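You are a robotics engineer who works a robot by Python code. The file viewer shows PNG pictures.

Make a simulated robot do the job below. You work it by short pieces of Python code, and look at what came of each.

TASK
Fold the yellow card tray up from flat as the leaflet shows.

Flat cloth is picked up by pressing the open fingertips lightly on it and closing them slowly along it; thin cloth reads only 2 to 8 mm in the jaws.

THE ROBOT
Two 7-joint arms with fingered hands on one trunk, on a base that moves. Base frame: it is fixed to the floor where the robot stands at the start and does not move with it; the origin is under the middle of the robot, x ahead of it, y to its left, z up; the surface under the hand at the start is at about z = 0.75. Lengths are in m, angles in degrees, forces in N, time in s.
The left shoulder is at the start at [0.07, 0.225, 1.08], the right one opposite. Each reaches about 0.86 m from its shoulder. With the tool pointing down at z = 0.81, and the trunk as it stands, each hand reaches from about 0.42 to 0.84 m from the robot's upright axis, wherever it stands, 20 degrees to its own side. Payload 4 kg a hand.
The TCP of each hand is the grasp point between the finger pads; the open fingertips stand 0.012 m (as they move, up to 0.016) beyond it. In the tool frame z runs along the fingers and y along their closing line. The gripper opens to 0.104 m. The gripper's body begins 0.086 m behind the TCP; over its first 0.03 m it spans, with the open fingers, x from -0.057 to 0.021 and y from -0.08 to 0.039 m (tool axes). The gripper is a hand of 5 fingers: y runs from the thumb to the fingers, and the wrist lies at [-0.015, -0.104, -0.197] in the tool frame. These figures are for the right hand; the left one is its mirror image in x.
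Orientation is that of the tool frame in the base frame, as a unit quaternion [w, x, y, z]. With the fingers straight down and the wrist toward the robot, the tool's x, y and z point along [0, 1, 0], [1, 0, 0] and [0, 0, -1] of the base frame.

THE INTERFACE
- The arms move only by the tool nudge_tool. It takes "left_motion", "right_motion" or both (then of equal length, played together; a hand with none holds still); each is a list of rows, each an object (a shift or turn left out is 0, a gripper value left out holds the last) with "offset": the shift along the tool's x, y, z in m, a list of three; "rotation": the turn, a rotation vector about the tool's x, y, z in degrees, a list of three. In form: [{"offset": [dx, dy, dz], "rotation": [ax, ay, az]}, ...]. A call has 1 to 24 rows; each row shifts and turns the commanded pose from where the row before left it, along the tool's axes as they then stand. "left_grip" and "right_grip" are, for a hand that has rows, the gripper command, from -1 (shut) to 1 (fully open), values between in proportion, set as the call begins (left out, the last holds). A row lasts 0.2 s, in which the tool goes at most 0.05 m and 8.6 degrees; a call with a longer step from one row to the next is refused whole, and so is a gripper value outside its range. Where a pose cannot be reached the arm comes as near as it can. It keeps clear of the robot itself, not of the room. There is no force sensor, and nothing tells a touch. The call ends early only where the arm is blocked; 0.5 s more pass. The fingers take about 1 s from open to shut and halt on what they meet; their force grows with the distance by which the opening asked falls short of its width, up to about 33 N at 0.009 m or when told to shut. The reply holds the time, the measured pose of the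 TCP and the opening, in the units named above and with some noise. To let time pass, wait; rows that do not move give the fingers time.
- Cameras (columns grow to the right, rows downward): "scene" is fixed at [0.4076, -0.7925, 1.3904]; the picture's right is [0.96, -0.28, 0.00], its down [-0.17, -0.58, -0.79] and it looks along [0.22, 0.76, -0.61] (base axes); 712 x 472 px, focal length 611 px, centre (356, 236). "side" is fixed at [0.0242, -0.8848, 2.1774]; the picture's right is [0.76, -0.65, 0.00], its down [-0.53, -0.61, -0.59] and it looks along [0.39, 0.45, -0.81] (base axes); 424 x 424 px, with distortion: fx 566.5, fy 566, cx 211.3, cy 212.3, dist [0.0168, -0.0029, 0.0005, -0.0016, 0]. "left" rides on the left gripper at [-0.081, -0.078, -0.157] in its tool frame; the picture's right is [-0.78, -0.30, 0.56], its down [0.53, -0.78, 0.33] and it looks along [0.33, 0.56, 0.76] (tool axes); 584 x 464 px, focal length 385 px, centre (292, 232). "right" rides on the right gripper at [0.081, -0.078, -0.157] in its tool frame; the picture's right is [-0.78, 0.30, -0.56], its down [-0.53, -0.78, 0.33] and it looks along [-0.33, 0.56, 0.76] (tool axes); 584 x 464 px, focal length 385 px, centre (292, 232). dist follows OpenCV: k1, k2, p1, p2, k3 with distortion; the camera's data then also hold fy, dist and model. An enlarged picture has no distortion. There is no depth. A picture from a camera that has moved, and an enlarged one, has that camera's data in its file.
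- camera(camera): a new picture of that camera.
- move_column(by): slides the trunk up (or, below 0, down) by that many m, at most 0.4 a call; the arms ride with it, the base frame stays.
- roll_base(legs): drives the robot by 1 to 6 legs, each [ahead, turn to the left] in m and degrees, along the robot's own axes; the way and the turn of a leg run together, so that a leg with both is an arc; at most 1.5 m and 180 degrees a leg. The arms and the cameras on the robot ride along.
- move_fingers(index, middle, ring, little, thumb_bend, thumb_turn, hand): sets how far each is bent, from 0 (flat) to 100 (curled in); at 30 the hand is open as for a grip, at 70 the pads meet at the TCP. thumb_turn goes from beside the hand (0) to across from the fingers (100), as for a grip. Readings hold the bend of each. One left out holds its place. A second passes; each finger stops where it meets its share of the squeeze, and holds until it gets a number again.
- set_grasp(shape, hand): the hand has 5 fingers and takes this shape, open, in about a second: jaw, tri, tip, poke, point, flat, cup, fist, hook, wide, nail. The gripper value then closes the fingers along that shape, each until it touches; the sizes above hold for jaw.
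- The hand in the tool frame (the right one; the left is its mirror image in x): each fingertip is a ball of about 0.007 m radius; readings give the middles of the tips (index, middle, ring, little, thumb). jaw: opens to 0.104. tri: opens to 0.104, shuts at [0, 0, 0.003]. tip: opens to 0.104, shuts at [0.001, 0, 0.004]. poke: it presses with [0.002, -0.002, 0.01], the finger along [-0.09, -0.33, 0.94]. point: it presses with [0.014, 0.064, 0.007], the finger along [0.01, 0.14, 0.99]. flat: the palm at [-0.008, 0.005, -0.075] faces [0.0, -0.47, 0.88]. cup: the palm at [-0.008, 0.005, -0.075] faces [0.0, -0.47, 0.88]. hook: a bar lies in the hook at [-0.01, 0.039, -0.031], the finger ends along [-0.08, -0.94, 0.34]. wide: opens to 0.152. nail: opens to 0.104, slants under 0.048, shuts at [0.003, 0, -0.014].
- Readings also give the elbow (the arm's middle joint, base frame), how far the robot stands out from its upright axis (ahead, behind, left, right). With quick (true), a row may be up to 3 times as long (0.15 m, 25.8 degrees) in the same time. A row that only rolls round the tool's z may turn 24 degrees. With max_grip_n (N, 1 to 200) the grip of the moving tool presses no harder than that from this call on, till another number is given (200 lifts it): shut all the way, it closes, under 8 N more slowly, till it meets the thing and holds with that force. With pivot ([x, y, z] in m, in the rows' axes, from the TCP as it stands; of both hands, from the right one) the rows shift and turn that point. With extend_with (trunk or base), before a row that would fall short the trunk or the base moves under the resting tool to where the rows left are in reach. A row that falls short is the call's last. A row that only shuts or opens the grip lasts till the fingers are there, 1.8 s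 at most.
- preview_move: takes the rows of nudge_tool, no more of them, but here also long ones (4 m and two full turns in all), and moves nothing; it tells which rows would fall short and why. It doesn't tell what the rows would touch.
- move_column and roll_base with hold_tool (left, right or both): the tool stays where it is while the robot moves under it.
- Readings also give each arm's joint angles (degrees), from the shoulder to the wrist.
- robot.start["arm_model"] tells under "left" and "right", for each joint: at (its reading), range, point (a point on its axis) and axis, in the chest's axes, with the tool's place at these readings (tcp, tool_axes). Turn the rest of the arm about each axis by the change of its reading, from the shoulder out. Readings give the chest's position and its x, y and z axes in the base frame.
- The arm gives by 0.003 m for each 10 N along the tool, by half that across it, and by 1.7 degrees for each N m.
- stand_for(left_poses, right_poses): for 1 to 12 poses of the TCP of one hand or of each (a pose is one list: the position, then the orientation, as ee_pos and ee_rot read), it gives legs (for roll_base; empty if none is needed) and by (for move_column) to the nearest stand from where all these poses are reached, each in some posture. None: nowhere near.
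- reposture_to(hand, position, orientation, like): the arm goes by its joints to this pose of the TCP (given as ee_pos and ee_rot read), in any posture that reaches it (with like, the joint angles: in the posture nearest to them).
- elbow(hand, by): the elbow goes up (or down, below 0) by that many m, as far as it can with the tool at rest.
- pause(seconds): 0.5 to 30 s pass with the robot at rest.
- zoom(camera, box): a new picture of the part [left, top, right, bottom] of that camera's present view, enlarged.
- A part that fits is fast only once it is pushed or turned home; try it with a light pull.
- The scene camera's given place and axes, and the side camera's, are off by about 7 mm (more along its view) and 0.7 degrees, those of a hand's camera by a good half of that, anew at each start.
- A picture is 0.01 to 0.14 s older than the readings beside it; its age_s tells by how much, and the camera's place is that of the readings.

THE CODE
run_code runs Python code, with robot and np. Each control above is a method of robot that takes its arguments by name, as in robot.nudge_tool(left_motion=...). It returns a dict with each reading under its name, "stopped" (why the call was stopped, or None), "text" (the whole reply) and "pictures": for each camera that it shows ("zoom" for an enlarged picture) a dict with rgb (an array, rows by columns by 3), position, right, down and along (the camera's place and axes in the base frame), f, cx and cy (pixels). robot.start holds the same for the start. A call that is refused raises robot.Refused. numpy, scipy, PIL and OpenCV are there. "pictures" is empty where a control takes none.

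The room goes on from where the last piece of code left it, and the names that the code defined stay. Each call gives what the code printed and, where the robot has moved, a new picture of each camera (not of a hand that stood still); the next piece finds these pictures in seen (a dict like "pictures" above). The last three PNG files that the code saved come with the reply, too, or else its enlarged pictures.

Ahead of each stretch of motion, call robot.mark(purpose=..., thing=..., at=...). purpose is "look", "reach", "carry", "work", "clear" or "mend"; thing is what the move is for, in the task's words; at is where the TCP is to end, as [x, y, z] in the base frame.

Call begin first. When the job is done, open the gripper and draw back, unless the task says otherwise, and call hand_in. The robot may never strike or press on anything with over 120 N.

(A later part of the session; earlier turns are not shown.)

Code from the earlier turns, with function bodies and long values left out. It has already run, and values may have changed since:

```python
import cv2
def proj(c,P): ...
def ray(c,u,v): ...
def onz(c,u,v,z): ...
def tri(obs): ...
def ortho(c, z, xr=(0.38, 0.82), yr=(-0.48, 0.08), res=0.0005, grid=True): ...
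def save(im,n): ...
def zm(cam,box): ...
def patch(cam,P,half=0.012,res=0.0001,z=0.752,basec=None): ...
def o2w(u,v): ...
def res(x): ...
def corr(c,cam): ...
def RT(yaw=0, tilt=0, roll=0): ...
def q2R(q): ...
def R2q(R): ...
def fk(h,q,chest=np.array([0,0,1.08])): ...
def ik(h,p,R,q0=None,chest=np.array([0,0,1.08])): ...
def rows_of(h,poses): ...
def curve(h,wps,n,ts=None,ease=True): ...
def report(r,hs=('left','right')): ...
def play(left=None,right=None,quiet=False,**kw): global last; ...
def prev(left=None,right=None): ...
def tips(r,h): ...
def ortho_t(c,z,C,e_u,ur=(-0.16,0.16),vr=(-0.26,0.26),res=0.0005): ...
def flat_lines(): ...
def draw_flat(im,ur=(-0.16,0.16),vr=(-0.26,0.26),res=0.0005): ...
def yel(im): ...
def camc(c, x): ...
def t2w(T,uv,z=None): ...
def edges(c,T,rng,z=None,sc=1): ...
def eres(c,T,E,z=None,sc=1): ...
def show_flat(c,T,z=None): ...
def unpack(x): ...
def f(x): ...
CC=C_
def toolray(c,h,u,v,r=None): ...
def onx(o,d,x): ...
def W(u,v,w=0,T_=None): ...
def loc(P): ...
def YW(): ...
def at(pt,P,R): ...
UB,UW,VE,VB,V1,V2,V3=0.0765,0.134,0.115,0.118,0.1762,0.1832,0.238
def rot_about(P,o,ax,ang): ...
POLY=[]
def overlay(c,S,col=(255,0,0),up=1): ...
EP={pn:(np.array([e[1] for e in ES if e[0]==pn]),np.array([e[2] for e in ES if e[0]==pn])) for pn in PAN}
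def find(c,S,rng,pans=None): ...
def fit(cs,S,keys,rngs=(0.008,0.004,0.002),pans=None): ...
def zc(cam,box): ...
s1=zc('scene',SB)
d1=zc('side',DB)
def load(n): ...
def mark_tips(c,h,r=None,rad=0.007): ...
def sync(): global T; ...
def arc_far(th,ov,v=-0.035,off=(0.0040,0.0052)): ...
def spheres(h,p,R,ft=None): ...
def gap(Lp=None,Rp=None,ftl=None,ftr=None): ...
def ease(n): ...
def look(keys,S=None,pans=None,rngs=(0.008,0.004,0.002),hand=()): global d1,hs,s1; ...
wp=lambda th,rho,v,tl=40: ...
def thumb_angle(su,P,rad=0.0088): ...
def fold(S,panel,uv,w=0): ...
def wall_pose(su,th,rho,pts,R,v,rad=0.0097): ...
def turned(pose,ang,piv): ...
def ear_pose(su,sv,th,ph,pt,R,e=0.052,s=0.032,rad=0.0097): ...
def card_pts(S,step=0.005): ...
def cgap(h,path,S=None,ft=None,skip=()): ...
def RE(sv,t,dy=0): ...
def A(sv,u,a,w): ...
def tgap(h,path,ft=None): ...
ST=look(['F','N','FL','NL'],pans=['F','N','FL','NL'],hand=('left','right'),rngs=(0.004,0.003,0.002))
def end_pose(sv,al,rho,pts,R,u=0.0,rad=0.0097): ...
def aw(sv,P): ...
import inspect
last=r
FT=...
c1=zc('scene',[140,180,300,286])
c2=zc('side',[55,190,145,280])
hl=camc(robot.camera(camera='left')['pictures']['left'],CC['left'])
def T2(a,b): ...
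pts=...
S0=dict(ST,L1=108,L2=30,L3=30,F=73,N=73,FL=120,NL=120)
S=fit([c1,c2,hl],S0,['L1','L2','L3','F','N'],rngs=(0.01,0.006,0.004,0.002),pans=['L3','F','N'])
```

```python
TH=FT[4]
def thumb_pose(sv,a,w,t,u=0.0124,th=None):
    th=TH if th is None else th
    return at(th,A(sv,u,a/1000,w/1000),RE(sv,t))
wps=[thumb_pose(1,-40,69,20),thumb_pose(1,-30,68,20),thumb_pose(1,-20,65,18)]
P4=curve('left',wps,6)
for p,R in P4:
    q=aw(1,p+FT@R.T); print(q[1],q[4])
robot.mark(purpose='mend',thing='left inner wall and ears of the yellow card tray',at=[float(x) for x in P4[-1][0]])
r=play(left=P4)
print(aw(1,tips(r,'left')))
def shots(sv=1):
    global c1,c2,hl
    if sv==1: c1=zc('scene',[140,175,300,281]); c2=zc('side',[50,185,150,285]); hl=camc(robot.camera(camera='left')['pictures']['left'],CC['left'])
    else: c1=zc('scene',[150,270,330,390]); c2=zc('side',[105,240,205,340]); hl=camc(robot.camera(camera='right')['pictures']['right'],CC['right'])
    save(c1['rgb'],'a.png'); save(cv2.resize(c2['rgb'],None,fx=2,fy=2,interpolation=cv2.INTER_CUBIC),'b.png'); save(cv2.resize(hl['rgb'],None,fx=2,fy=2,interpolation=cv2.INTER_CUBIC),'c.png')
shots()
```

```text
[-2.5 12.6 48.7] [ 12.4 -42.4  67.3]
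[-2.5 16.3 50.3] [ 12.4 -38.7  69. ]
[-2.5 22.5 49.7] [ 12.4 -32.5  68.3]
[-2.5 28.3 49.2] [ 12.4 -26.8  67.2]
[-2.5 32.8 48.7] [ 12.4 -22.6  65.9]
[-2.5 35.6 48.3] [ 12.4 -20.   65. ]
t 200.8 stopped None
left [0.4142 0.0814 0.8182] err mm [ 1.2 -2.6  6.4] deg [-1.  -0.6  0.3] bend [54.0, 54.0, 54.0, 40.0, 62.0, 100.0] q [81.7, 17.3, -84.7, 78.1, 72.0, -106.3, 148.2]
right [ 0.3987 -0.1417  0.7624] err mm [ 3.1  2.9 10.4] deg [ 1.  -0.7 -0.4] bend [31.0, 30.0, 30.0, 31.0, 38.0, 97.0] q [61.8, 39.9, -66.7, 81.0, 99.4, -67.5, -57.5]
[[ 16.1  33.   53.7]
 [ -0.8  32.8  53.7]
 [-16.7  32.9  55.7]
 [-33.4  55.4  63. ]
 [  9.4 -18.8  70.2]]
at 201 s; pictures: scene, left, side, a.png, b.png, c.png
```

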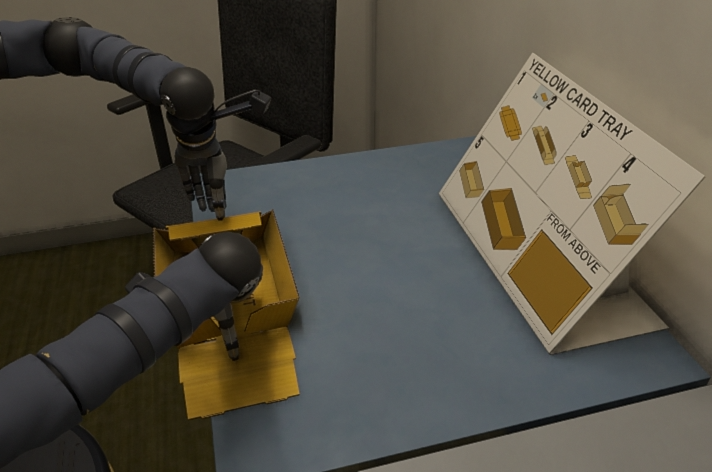

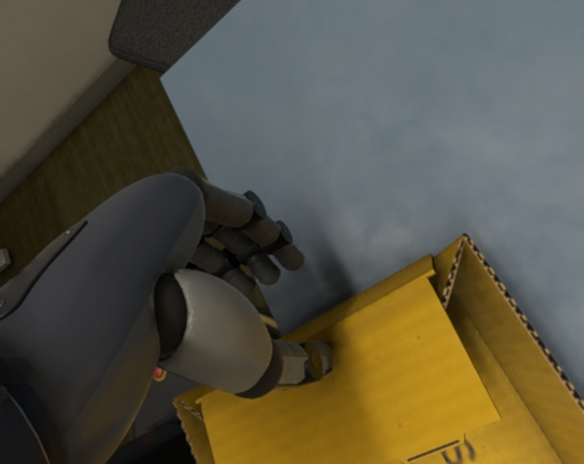

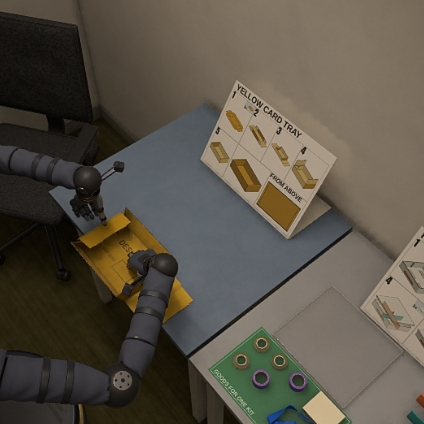

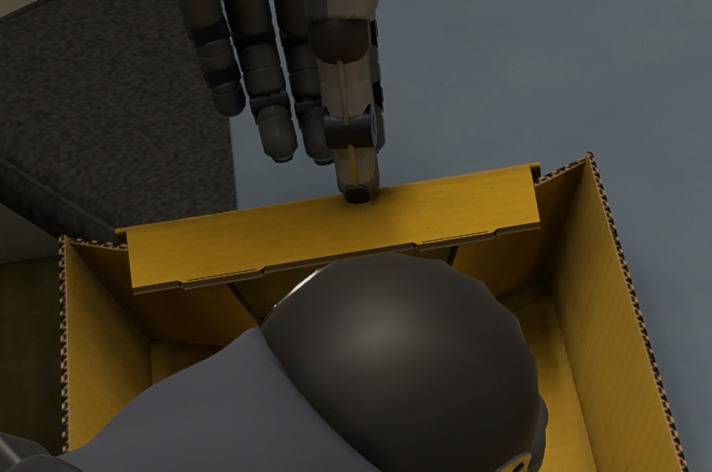

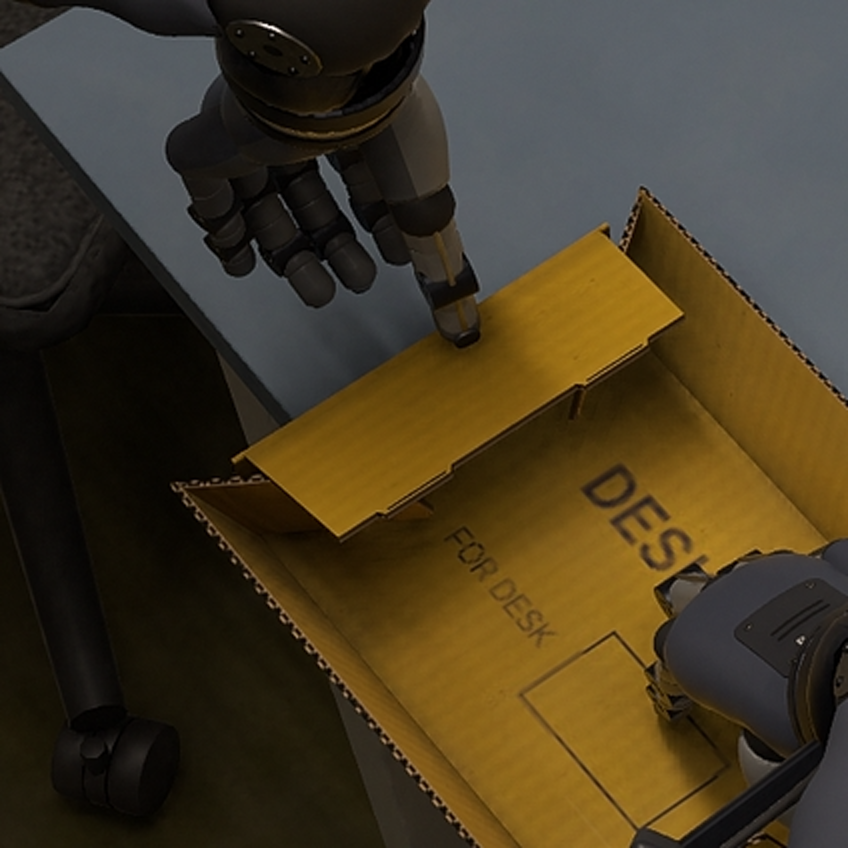

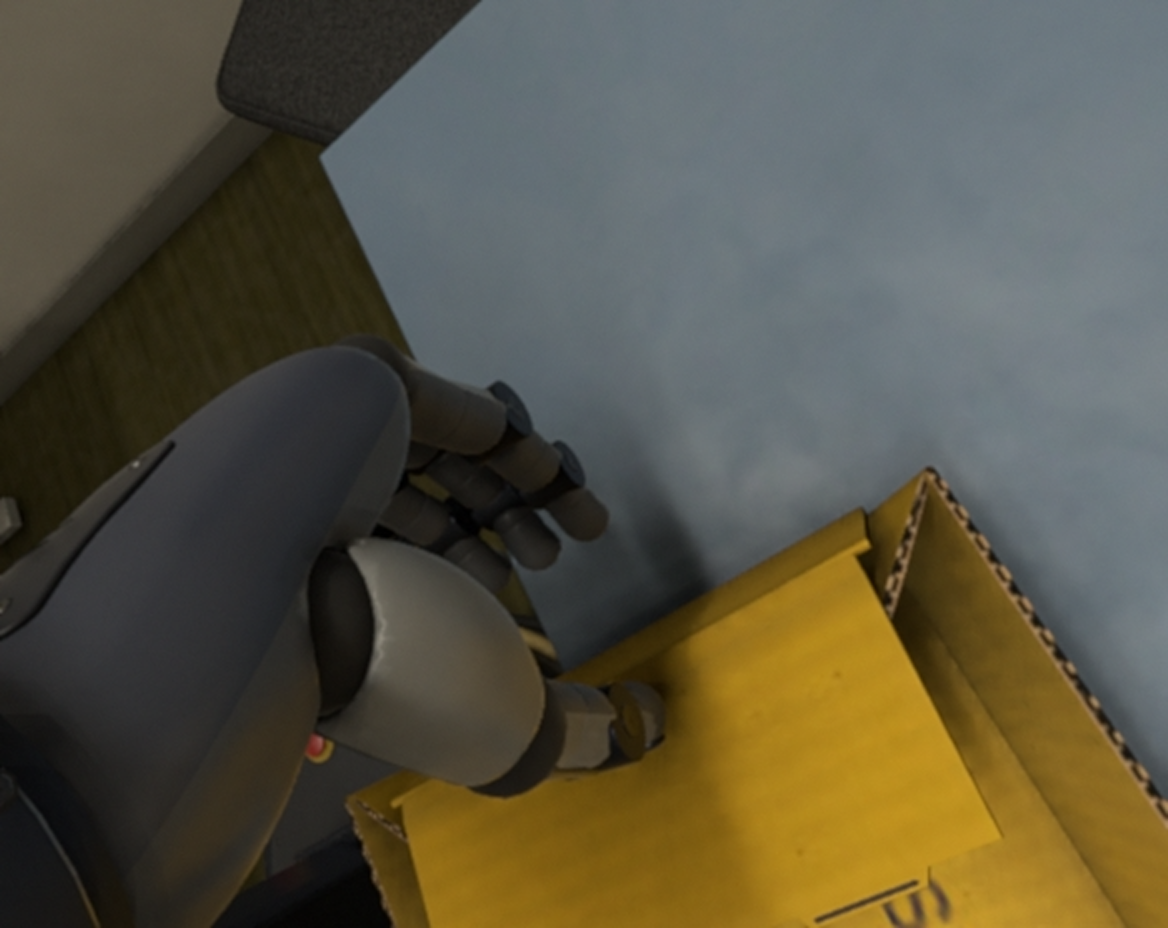

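```python
S=fit([c1,c2],dict(S,FL=135,NL=135),['L1','L2','L3','F','N'],rngs=(0.006,0.004,0.002),pans=['L3','F','N'])
c3=zc('side',[70,205,130,265]); c4=zc('scene',[150,205,290,298])
save(overlay(c4,S),'a.png'); save(overlay(c3,S,up=2),'b.png'); save(cv2.resize(np.clip(c3['rgb'].astype(float)*1.8,0,255).astype(np.uint8),None,fx=2,fy=2,interpolation=cv2.INTER_CUBIC),'c.png')
print([ (pn,np.round(np.array(pl)*1000,1).tolist()) for pn,pl in POLY if pn in('FL','L1','L3','F')])
```

```text
{'L1': 102.2, 'L2': 37.4, 'L3': 29.0, 'F': 68.5, 'N': 70.8} n 150 med 0.23
[('F', [[76.5, 115.0], [134.0, 115.0], [134.0, -115.0], [76.5, -115.0], [76.5, 115.0]]), ('FL', [[132.2, 115.0], [129.0, 163.0], [116.0, 186.5], [83.0, 186.5], [79.5, 183.0], [78.5, 115.0]]), ('L1', [[77.6, 118.0], [77.6, 176.2], [-77.6, 176.2], [-77.6, 118.0], [77.6, 118.0]]), ('L3', [[73.5, 183.2], [70.6, 238.0], [55.0, 238.0], [54.0, 240.8], [27.0, 240.8], [26.0, 238.0], [-26.0, 238.0], [-27.0, 240.8], [-54.0, 240.8], [-55.0, 238.0], [-70.6, 238.0], [-73.5, 183.2], [73.5, 183.2]])]
at 203 s; pictures: a.png, b.png, c.png
```

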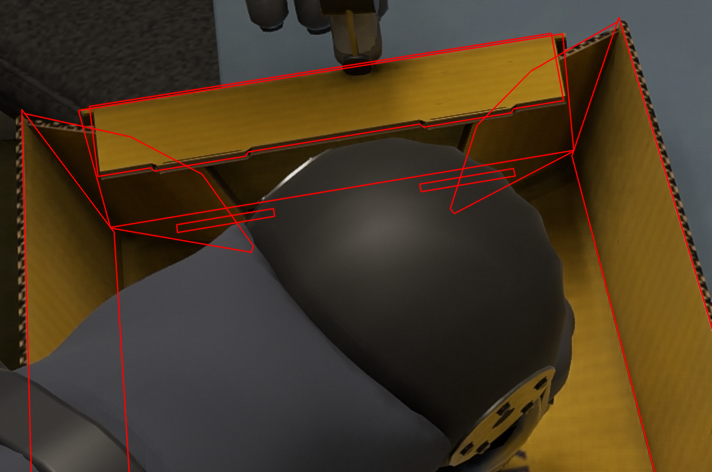

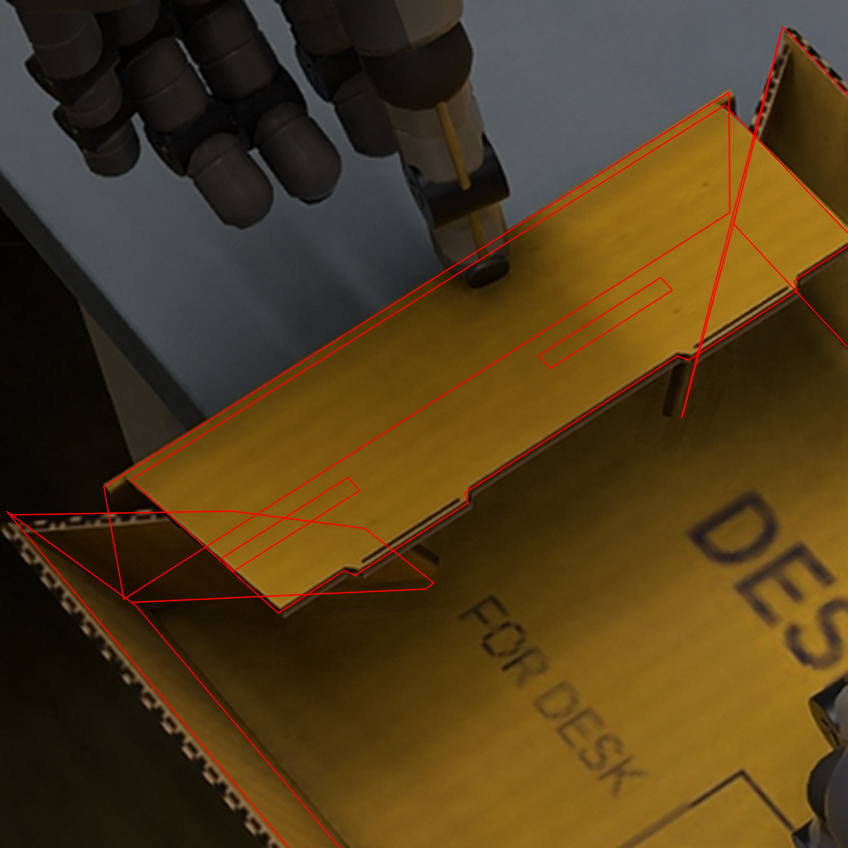

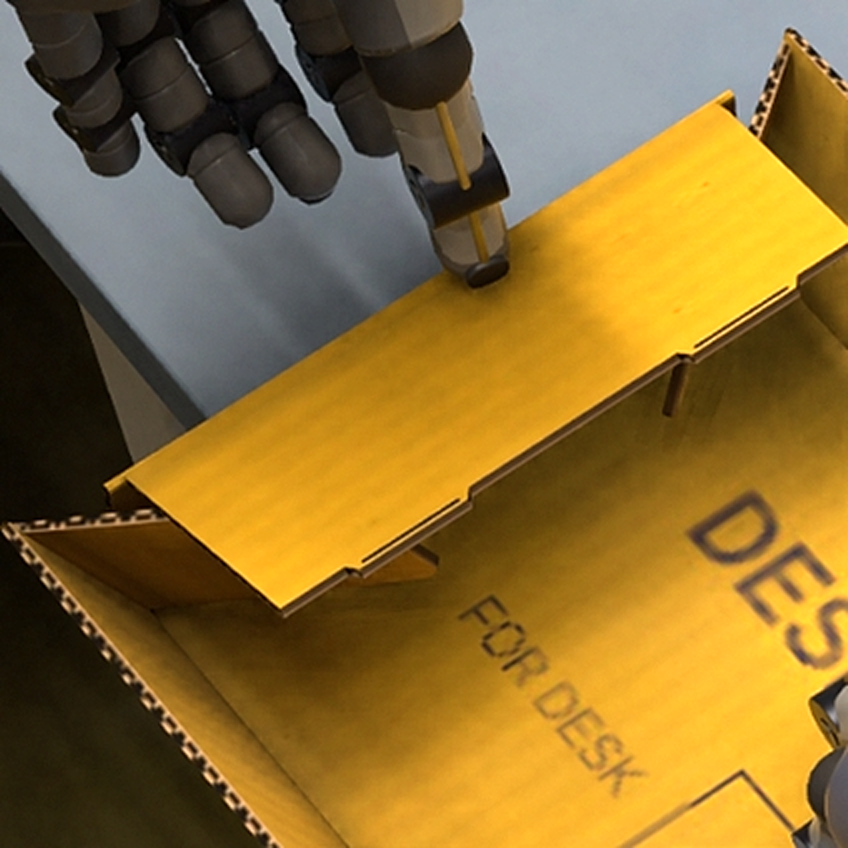

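```python
import os,glob
from PIL import Image
fs=glob.glob('/workdir/**/44[0-9]_*.png',recursive=True); print(fs[:20]); print(os.listdir('.'))
```

```text
['/workdir/runs/start0/pics/443_scene.png', '/workdir/runs/start0/pics/442_zoom.png', '/workdir/runs/start0/pics/443_right.png', '/workdir/runs/start0/pics/449_scene.png', '/workdir/runs/start0/pics/446_left.png', '/workdir/runs/start0/pics/440_zoom.png', '/workdir/runs/start0/pics/443_left.png', '/workdir/runs/start0/pics/449_left.png', '/workdir/runs/start0/pics/441_left.png', '/workdir/runs/start0/pics/445_zoom.png', '/workdir/runs/start0/pics/444_zoom.png', '/workdir/runs/start0/pics/443_side.png', '/workdir/runs/start0/pics/449_right.png', '/workdir/runs/start0/pics/449_side.png', '/workdir/runs/start0/pics/447_right.png']
['now.json', '.link', 'blank2.png', 'leaf.png', '.new', 'a.png', '.mark', 'c.png', 'blank.png', '.shown', 'printed.txt', 'pics', 'b.png']
at 203 s; pictures: none, as the robot has not moved
```

```python
e1=dict(s1,rgb=np.array(Image.open('pics/444_zoom.png').convert('RGB'))); e2=dict(d1,rgb=np.array(Image.open('pics/445_zoom.png').convert('RGB')))
Sa=fit([e1,e2],dict(ST,L1=24,L2=0,L3=0,FL=71,NL=77,F=64.7,N=70.3),['L1','L3'],pans=['L3'])
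Sb=dict(Sa,L1=19.5,L2=7,L3=5.7)
im=np.hstack([overlay(e2,Sa,up=4)[100:750,100:850],overlay(e2,Sb,up=4)[100:750,100:850]]); save(im,'a.png')
print(np.round(aw(1,fold(Sa,'L3',[[0,V2],[0,V3]])),1),np.round(aw(1,fold(Sb,'L3',[[0,V2],[0,V3]])),1))
```

```text
{'L1': 19.9, 'L3': 10.1} n 65 med 0.08
[[ -0.   61.5  22.2]
 [ -0.  109.   49.5]] [[ -0.   61.3  22.6]
 [ -0.  107.7  51.8]]
at 203 s; pictures: a.png
```

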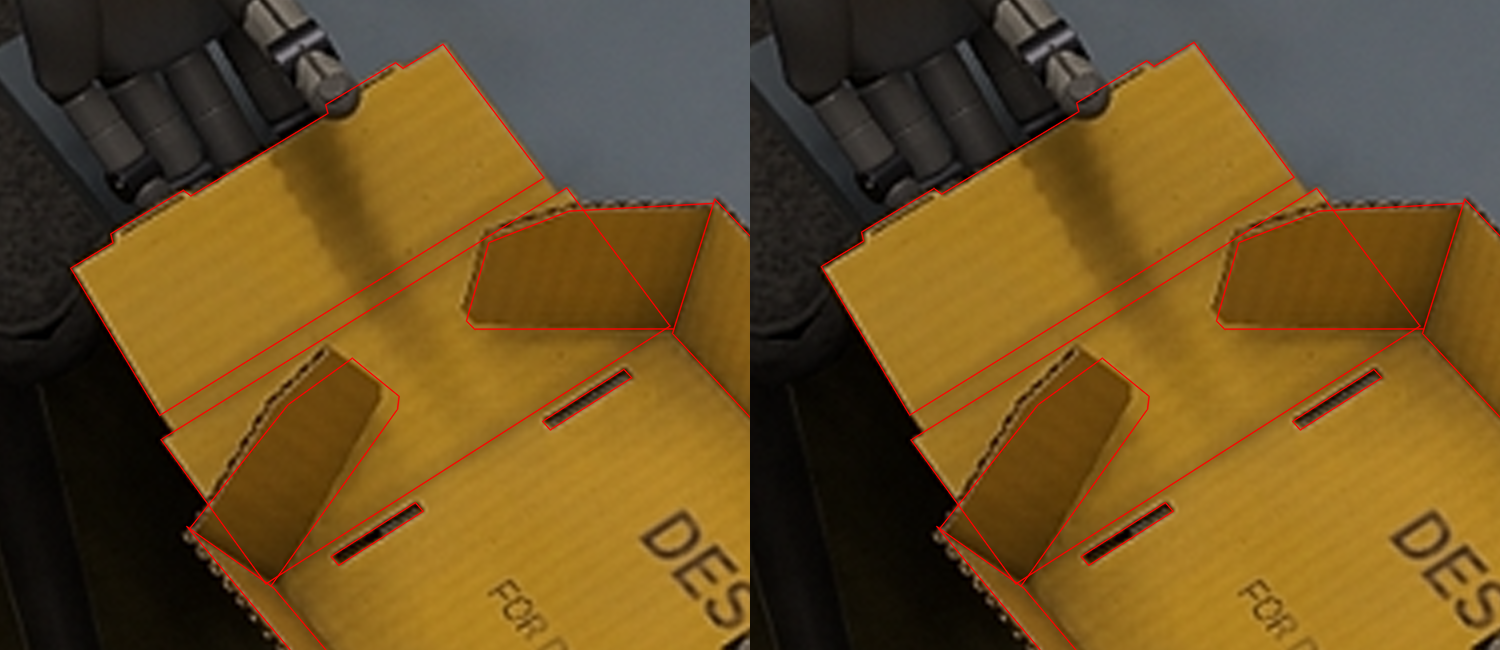

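```python
wps=[thumb_pose(1,-22,76,30),end_pose(1,70,0.046,FT[:3],RE(1,52),u=-0.002)]
P5=curve('left',wps,6)
for p,R in P5:
    q=aw(1,p+FT@R.T); print(q[1],q[4])
robot.mark(purpose='mend',thing='left inner wall and ears of the yellow card tray',at=[float(x) for x in P5[-1][0]])
r=play(left=P5)
print(aw(1,tips(r,'left')))
shots()
S=fit([c1,c2],dict(S,L1=72,L2=40,L3=36,FL=85,NL=85,F=66,N=70),['L1','L2','L3','F','N'],rngs=(0.01,0.006,0.004,0.002),pans=['L3','F','N'])
```

```text
[-2.5 33.  48.8] [ 12.4 -21.3  69.2]
[-2.5 29.7 48.8] [ 12.4 -22.2  74.6]
[-2.5 27.4 46.2] [ 12.4 -20.8  78.4]
[-2.5 25.7 43.4] [ 12.4 -18.1  81.5]
[-2.5 25.  41.1] [ 12.4 -14.6  83.4]
[-2.5 25.1 39.4] [ 12.4 -11.6  84.3]
t 204.5 stopped None
left [0.4133 0.0844 0.8145] err mm [ 0.4  0.1 -0.8] deg [-0.2 -0.1  0.1] bend [54.0, 54.0, 54.0, 40.0, 65.0, 100.0] q [70.0, 33.5, -70.7, 85.7, 83.0, -85.1, 137.8]
right [ 0.399  -0.1415  0.7623] err mm [ 3.4  3.1 10.3] deg [ 1.1 -0.6 -0.3] bend [31.0, 30.0, 30.0, 31.0, 38.0, 97.0] q [61.6, 39.9, -66.7, 80.9, 99.5, -67.3, -57.7]
[[ 15.3  24.9  38. ]
 [ -1.6  24.9  38.1]
 [-17.6  26.2  39.7]
 [-34.1  49.2  33.7]
 [  8.9  -3.7  73.9]]
{'L1': 81.0, 'L2': -0.6, 'L3': 68.1, 'F': 66.0, 'N': 69.2} n 134 med 0.19
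at 205 s; pictures: scene, left, side, a.png, b.png, c.png
```

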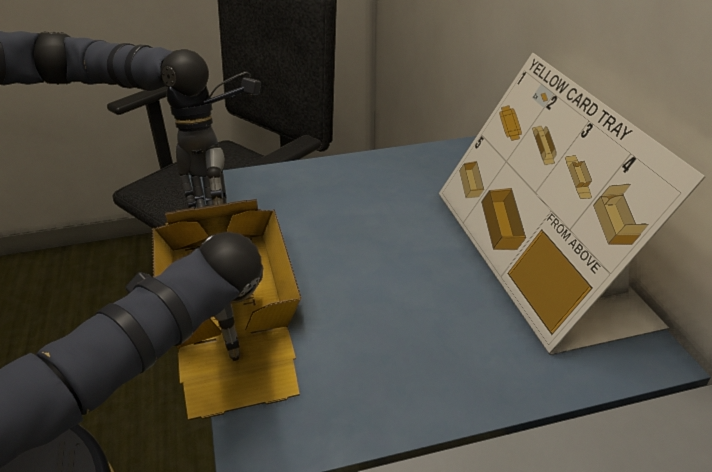

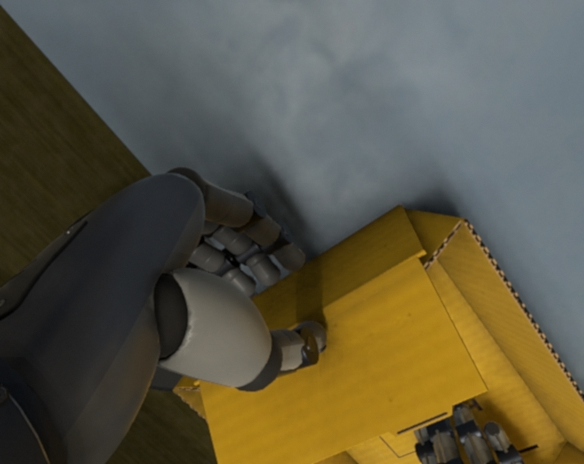

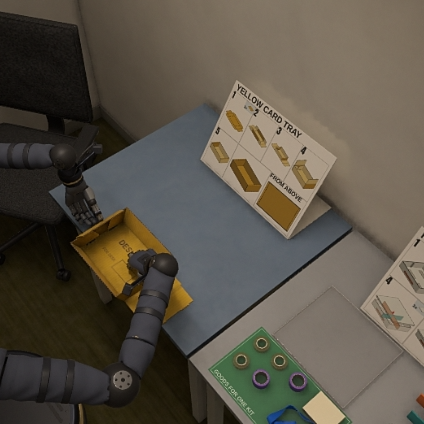

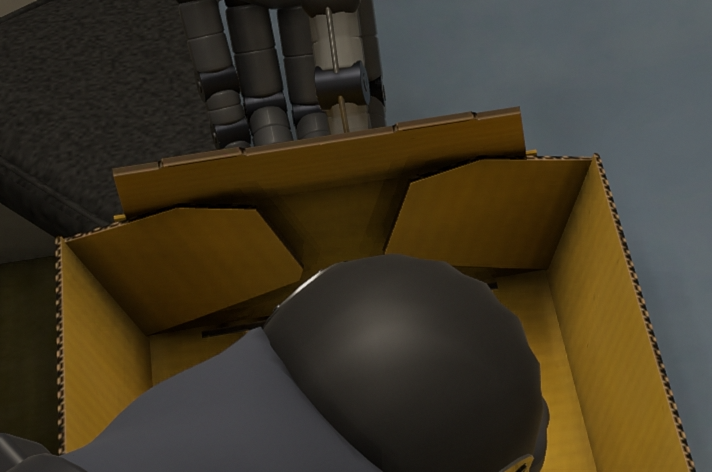

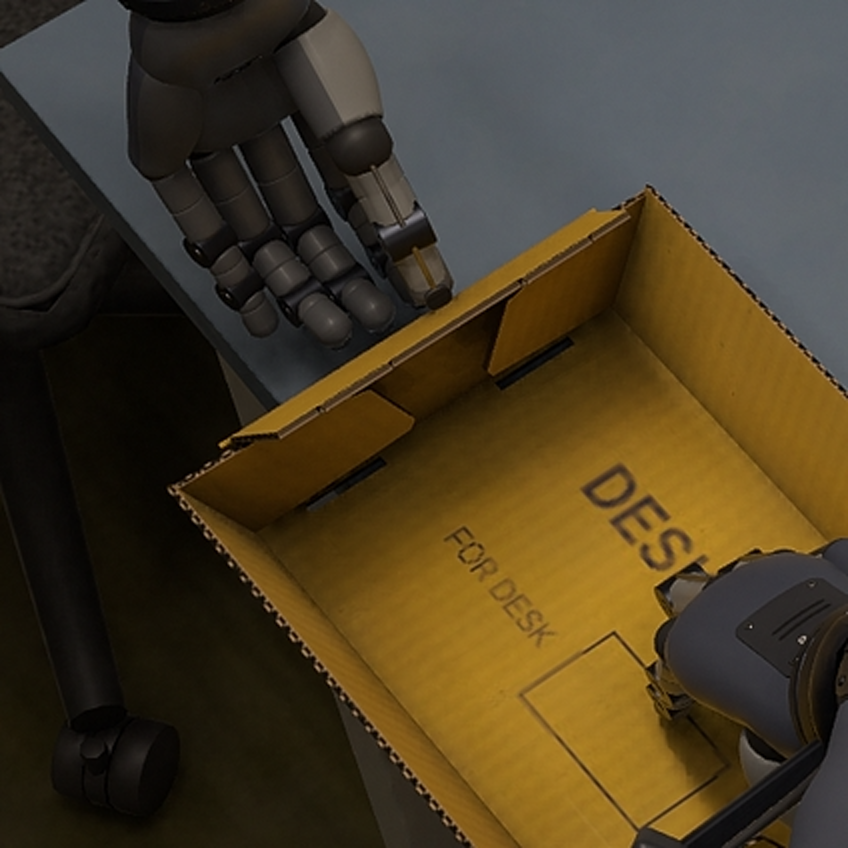

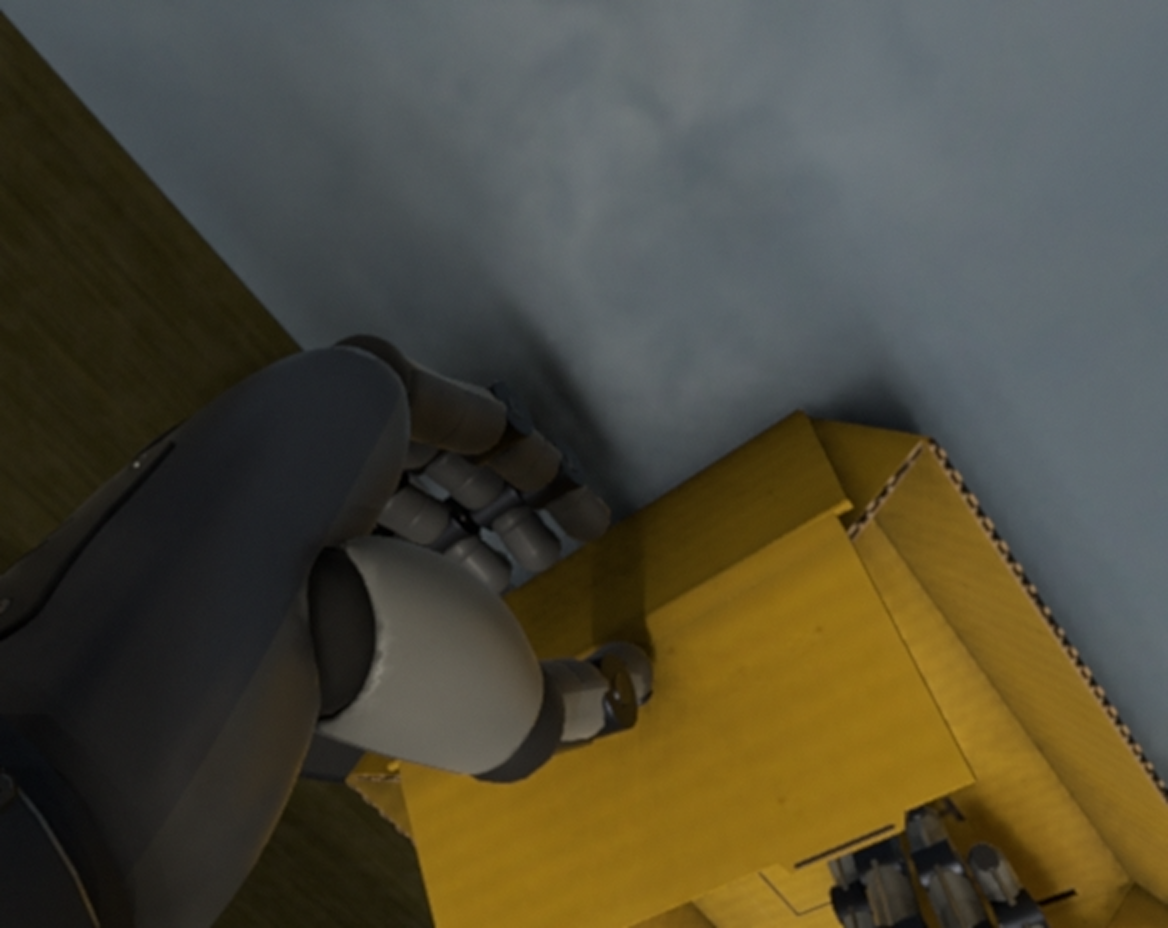

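```python
print(np.round(last['left_fingertips'],4))
S=fit([c1,c2],dict(S,L1=85,L2=30,L3=30,FL=100,NL=100),['L1','L3','F','N','FL','NL'],rngs=(0.006,0.004,0.002),pans=['L3','F','N','FL','NL'])
save(overlay(c1,S,up=2),'a.png'); save(overlay(c2,S,up=3),'b.png'); save(overlay(hl,S,up=2),'c.png')
```

```text
[[-0.006   0.0283  0.0035]
 [ 0.0109  0.0282  0.0034]
 [ 0.0268  0.0277  0.0013]
 [ 0.0433  0.0466 -0.0132]
 [ 0.0003 -0.0176  0.0041]]
{'L1': 88.2, 'L3': 20.7, 'F': 66.0, 'N': 69.3, 'FL': 106.1, 'NL': 105.0} n 199 med 0.3
at 205 s; pictures: a.png, b.png, c.png
```

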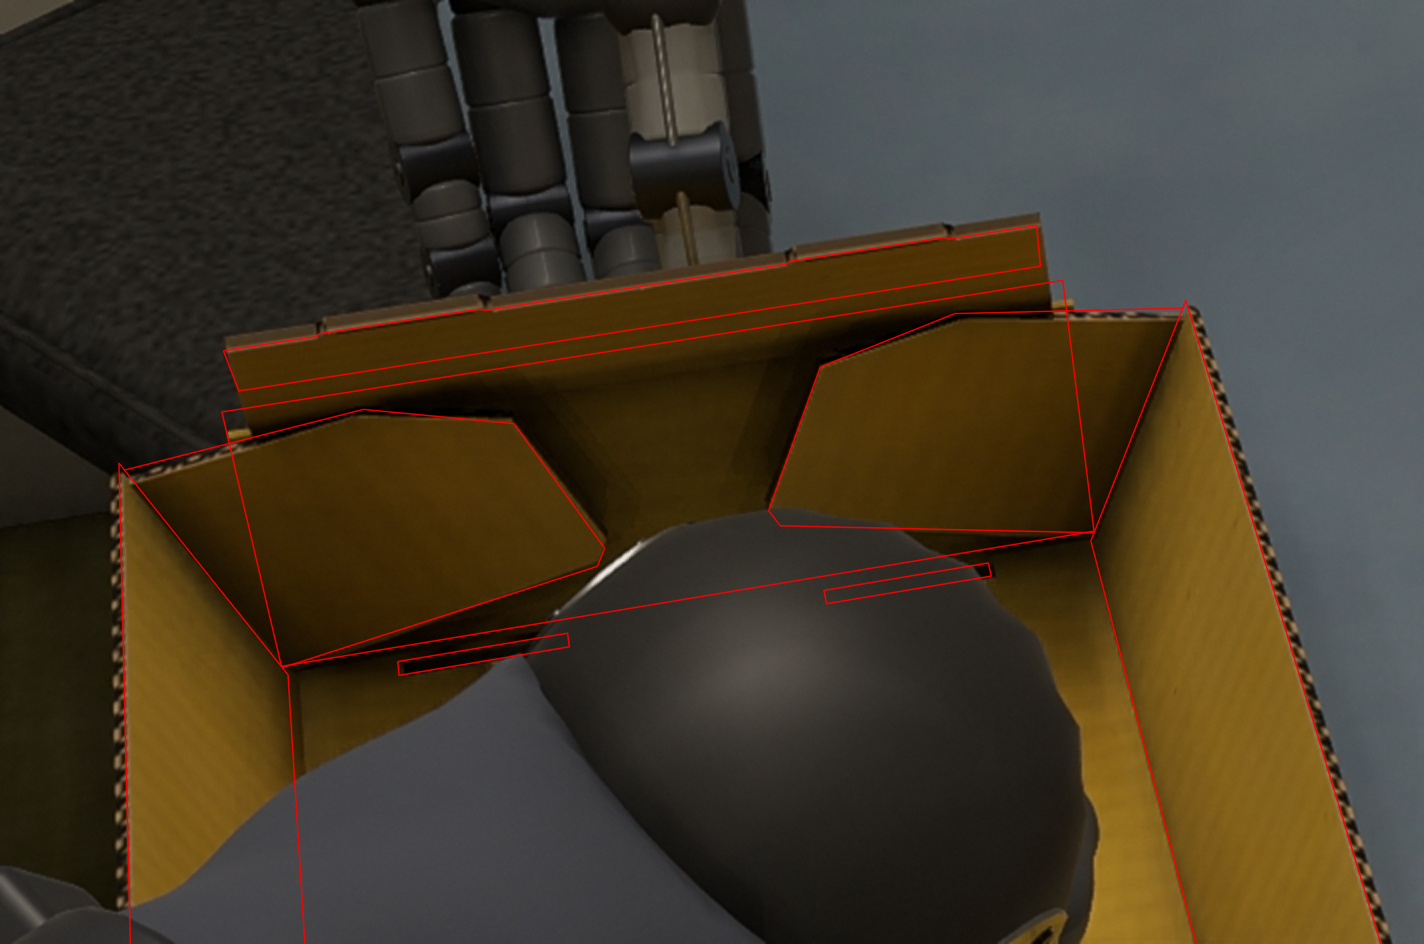

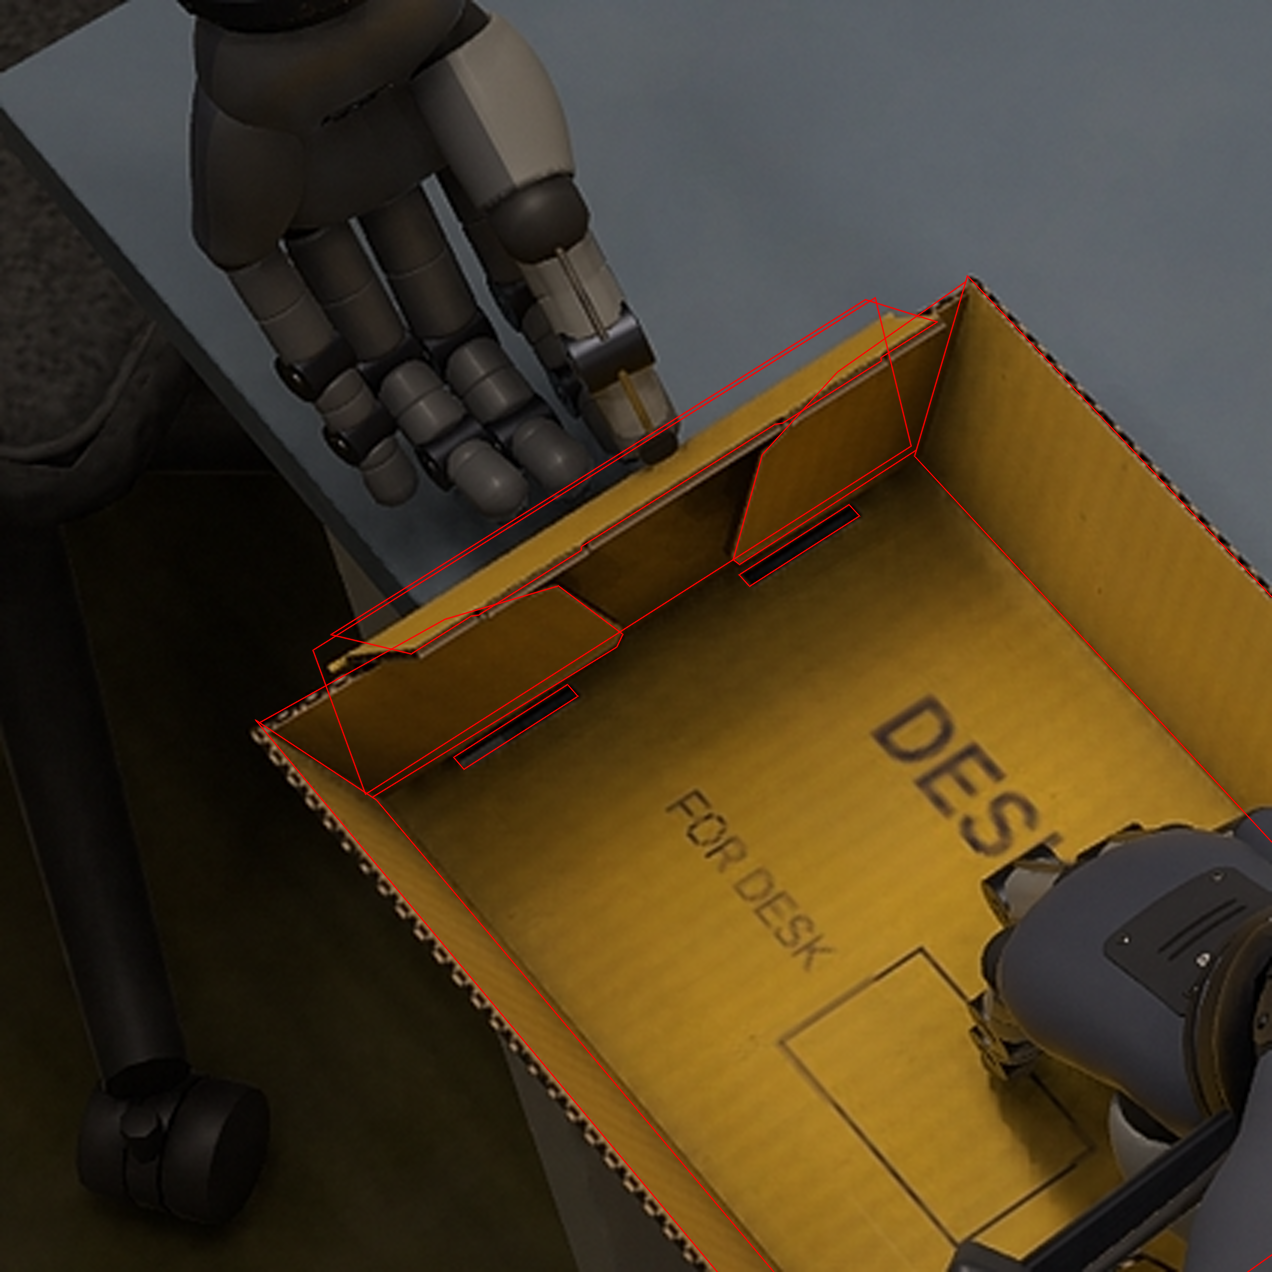

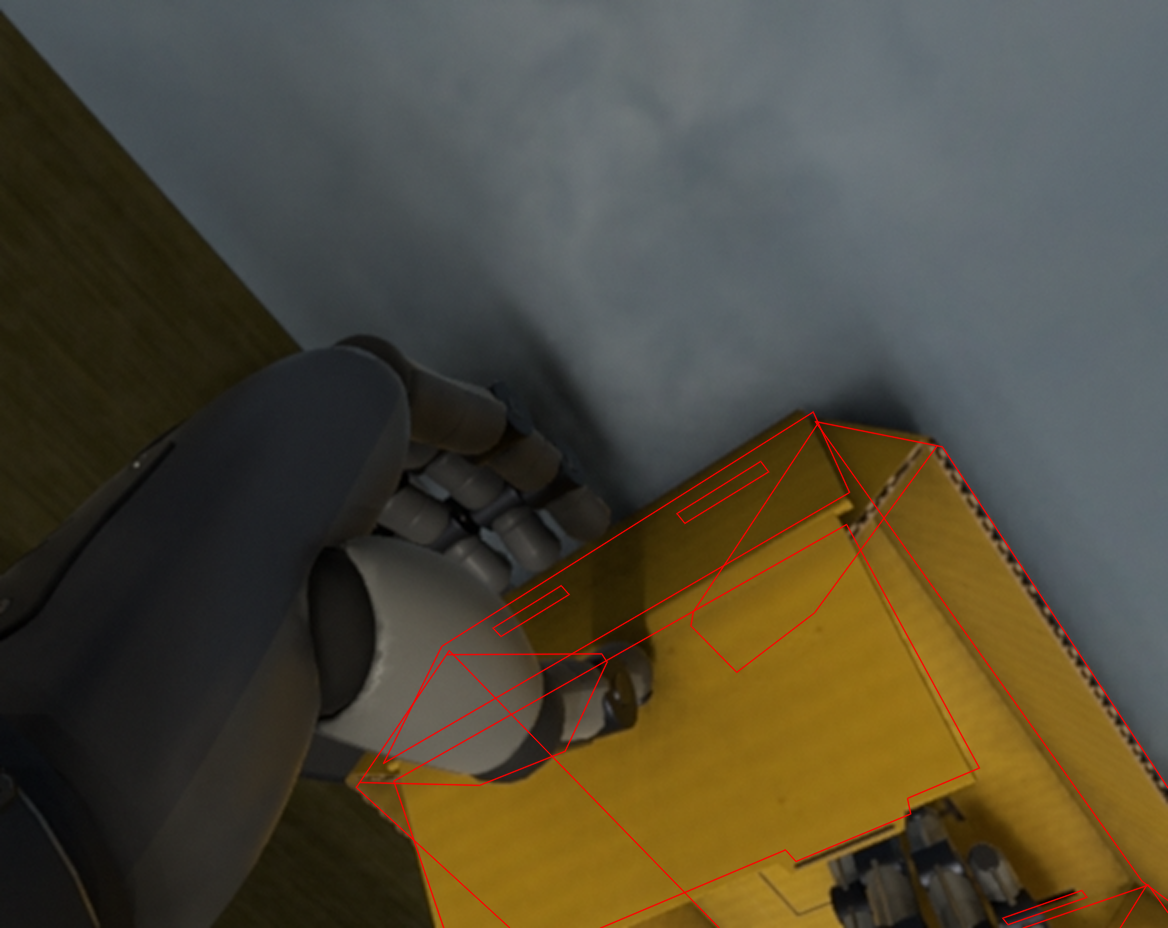

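```python
r=robot.move_fingers(hand='left',thumb_bend=50); last=r
print(r['left_bend'],np.round(r['left_fingertips'][4],4)); print(aw(1,tips(r,'left'))); report(r,('left',))
shots()
```

```text
[54.0, 54.0, 54.0, 40.0, 38.0, 100.0] [-0.0001 -0.0468  0.0014]
[[ 14.9  25.   38. ]
 [ -2.   25.   38.1]
 [-17.9  26.3  39.8]
 [-34.5  49.3  33.8]
 [  9.1 -19.4  98.6]]
t 207.5 stopped None
left [0.413  0.0845 0.8145] err mm [ 0.1  0.2 -0.8] deg [-0.1 -0.1  0.2] bend [54.0, 54.0, 54.0, 40.0, 38.0, 100.0] q [70.0, 33.5, -70.7, 85.8, 83.0, -85.2, 137.9]
at 208 s; pictures: scene, left, side, a.png, b.png, c.png
```

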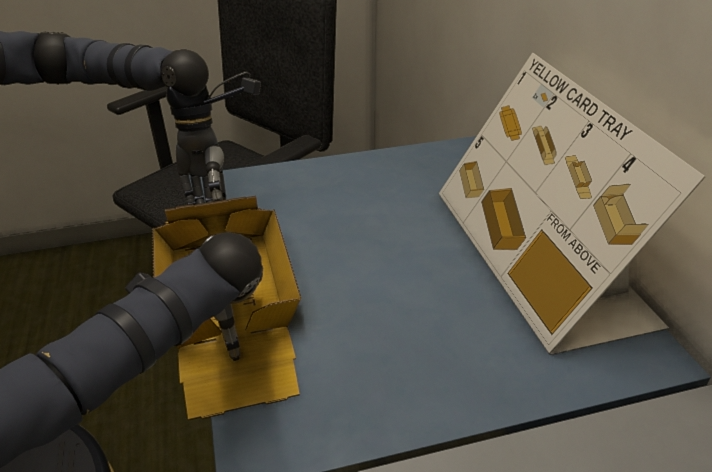

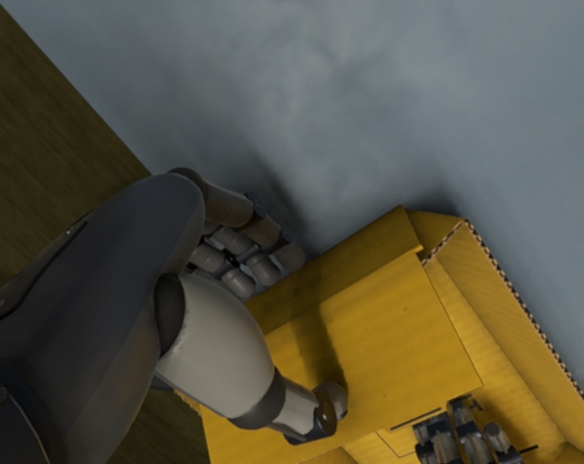

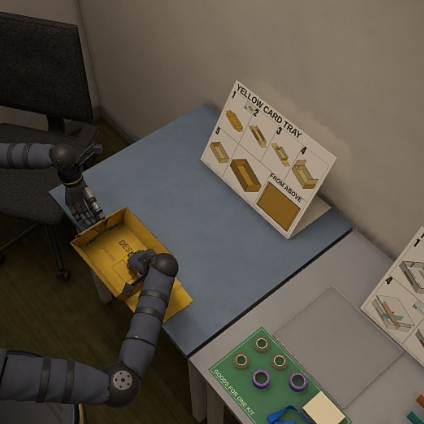

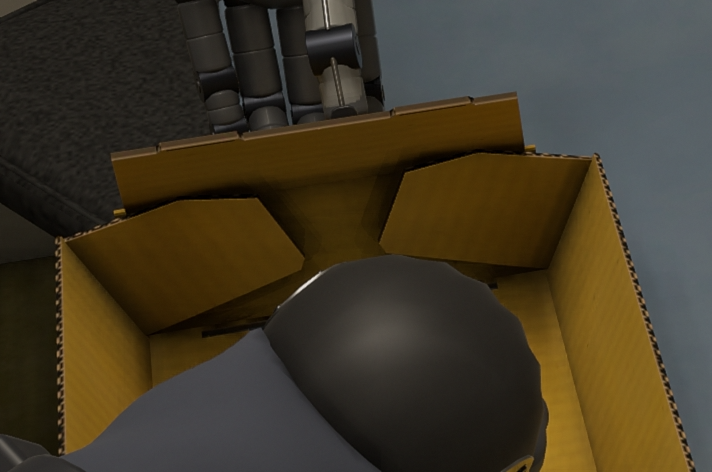

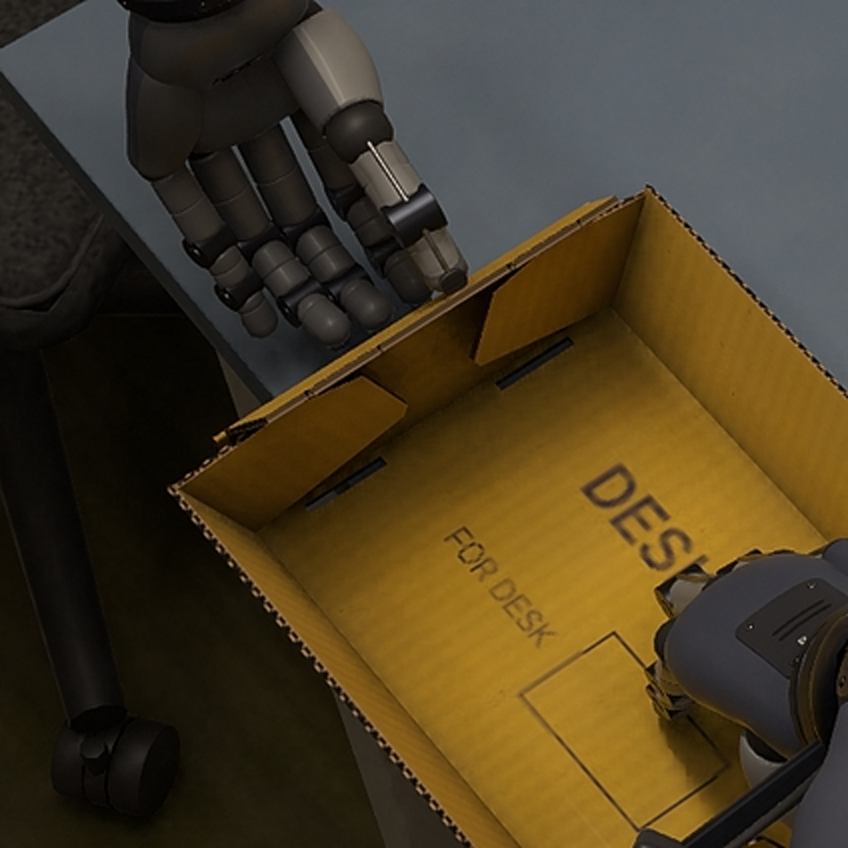

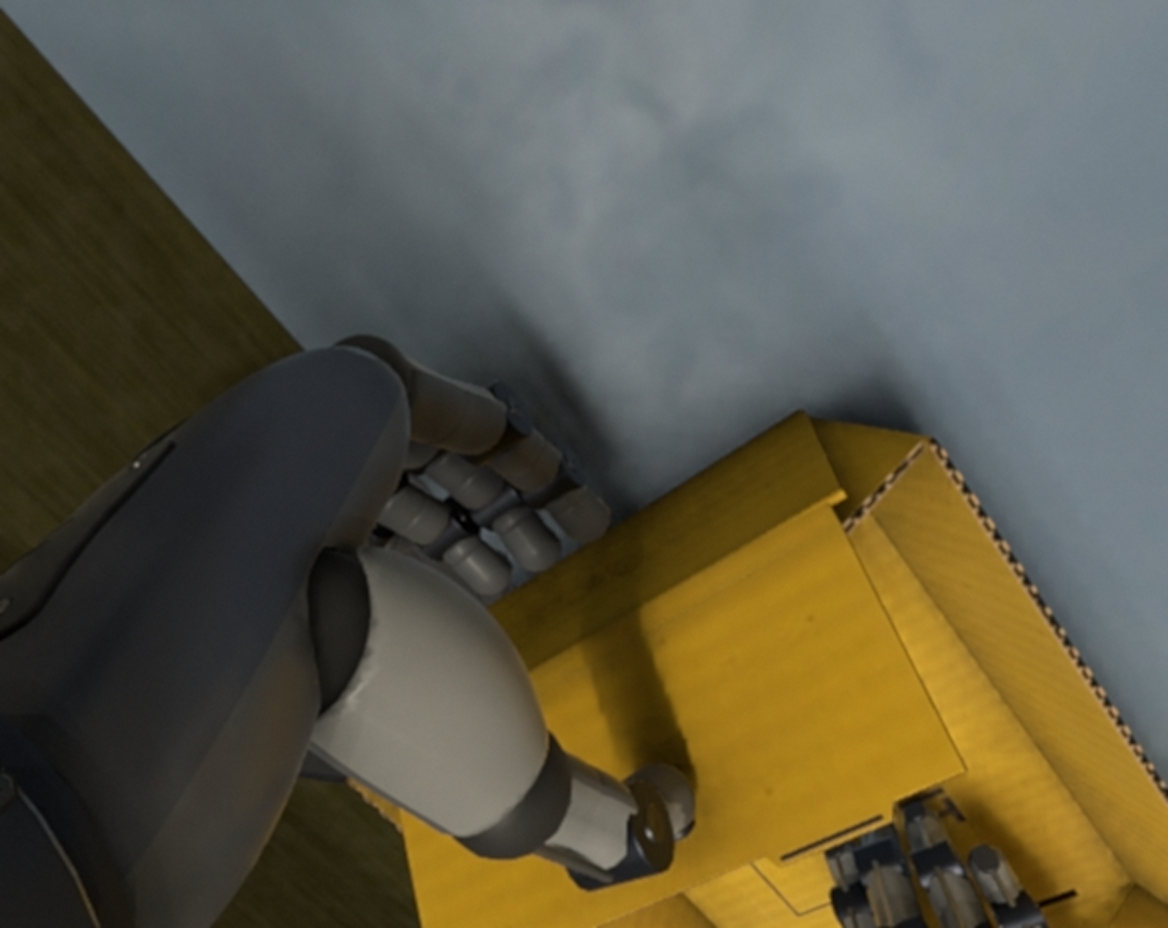

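```python
TH=np.array([0,-0.0468,0.0014]); FT[4]=TH
wps=[thumb_pose(1,-30,99,44,u=0.007),thumb_pose(1,-35,86,38,u=0.005)]
P6=curve('left',wps,5)
for p,R in P6:
    q=aw(1,p+FT@R.T); print(q[1],q[4])
robot.mark(purpose='work',thing='left inner wall of the yellow card tray',at=[float(x) for x in P6[-1][0]])
r=play(left=P6)
print(aw(1,tips(r,'left')))
shots()
```

```text
[-2.9 24.2 42.3] [  8.5 -22.7 100.7]
[-3.7 23.1 44.8] [  7.7 -26.9 100.5]
[-4.6 22.7 45.9] [  6.8 -30.8  98.3]
[-5.7 22.7 42.5] [  5.7 -33.6  91.8]
[-6.4 23.  38.7] [  5. -35.  86.]
t 208.8 stopped None
left [0.4088 0.0768 0.8115] err mm [-0.2 -0.1  1.2] deg [-0.2  0.1 -0.1] bend [54.0, 54.0, 54.0, 40.0, 38.0, 99.0] q [74.9, 27.1, -76.4, 84.6, 76.8, -94.1, 144.3]
right [ 0.3988 -0.1416  0.7624] err mm [ 3.2  3.  10.4] deg [ 1.3 -0.7 -0.2] bend [31.0, 30.0, 30.0, 31.0, 38.0, 97.0] q [61.5, 39.9, -66.7, 80.9, 99.5, -67.4, -57.9]
[[ 10.8  22.7  39.2]
 [ -6.1  22.7  39.4]
 [-22.   23.7  41.4]
 [-38.5  47.5  41.2]
 [  4.5 -34.7  89. ]]
at 209 s; pictures: scene, left, side, a.png, b.png, c.png
```

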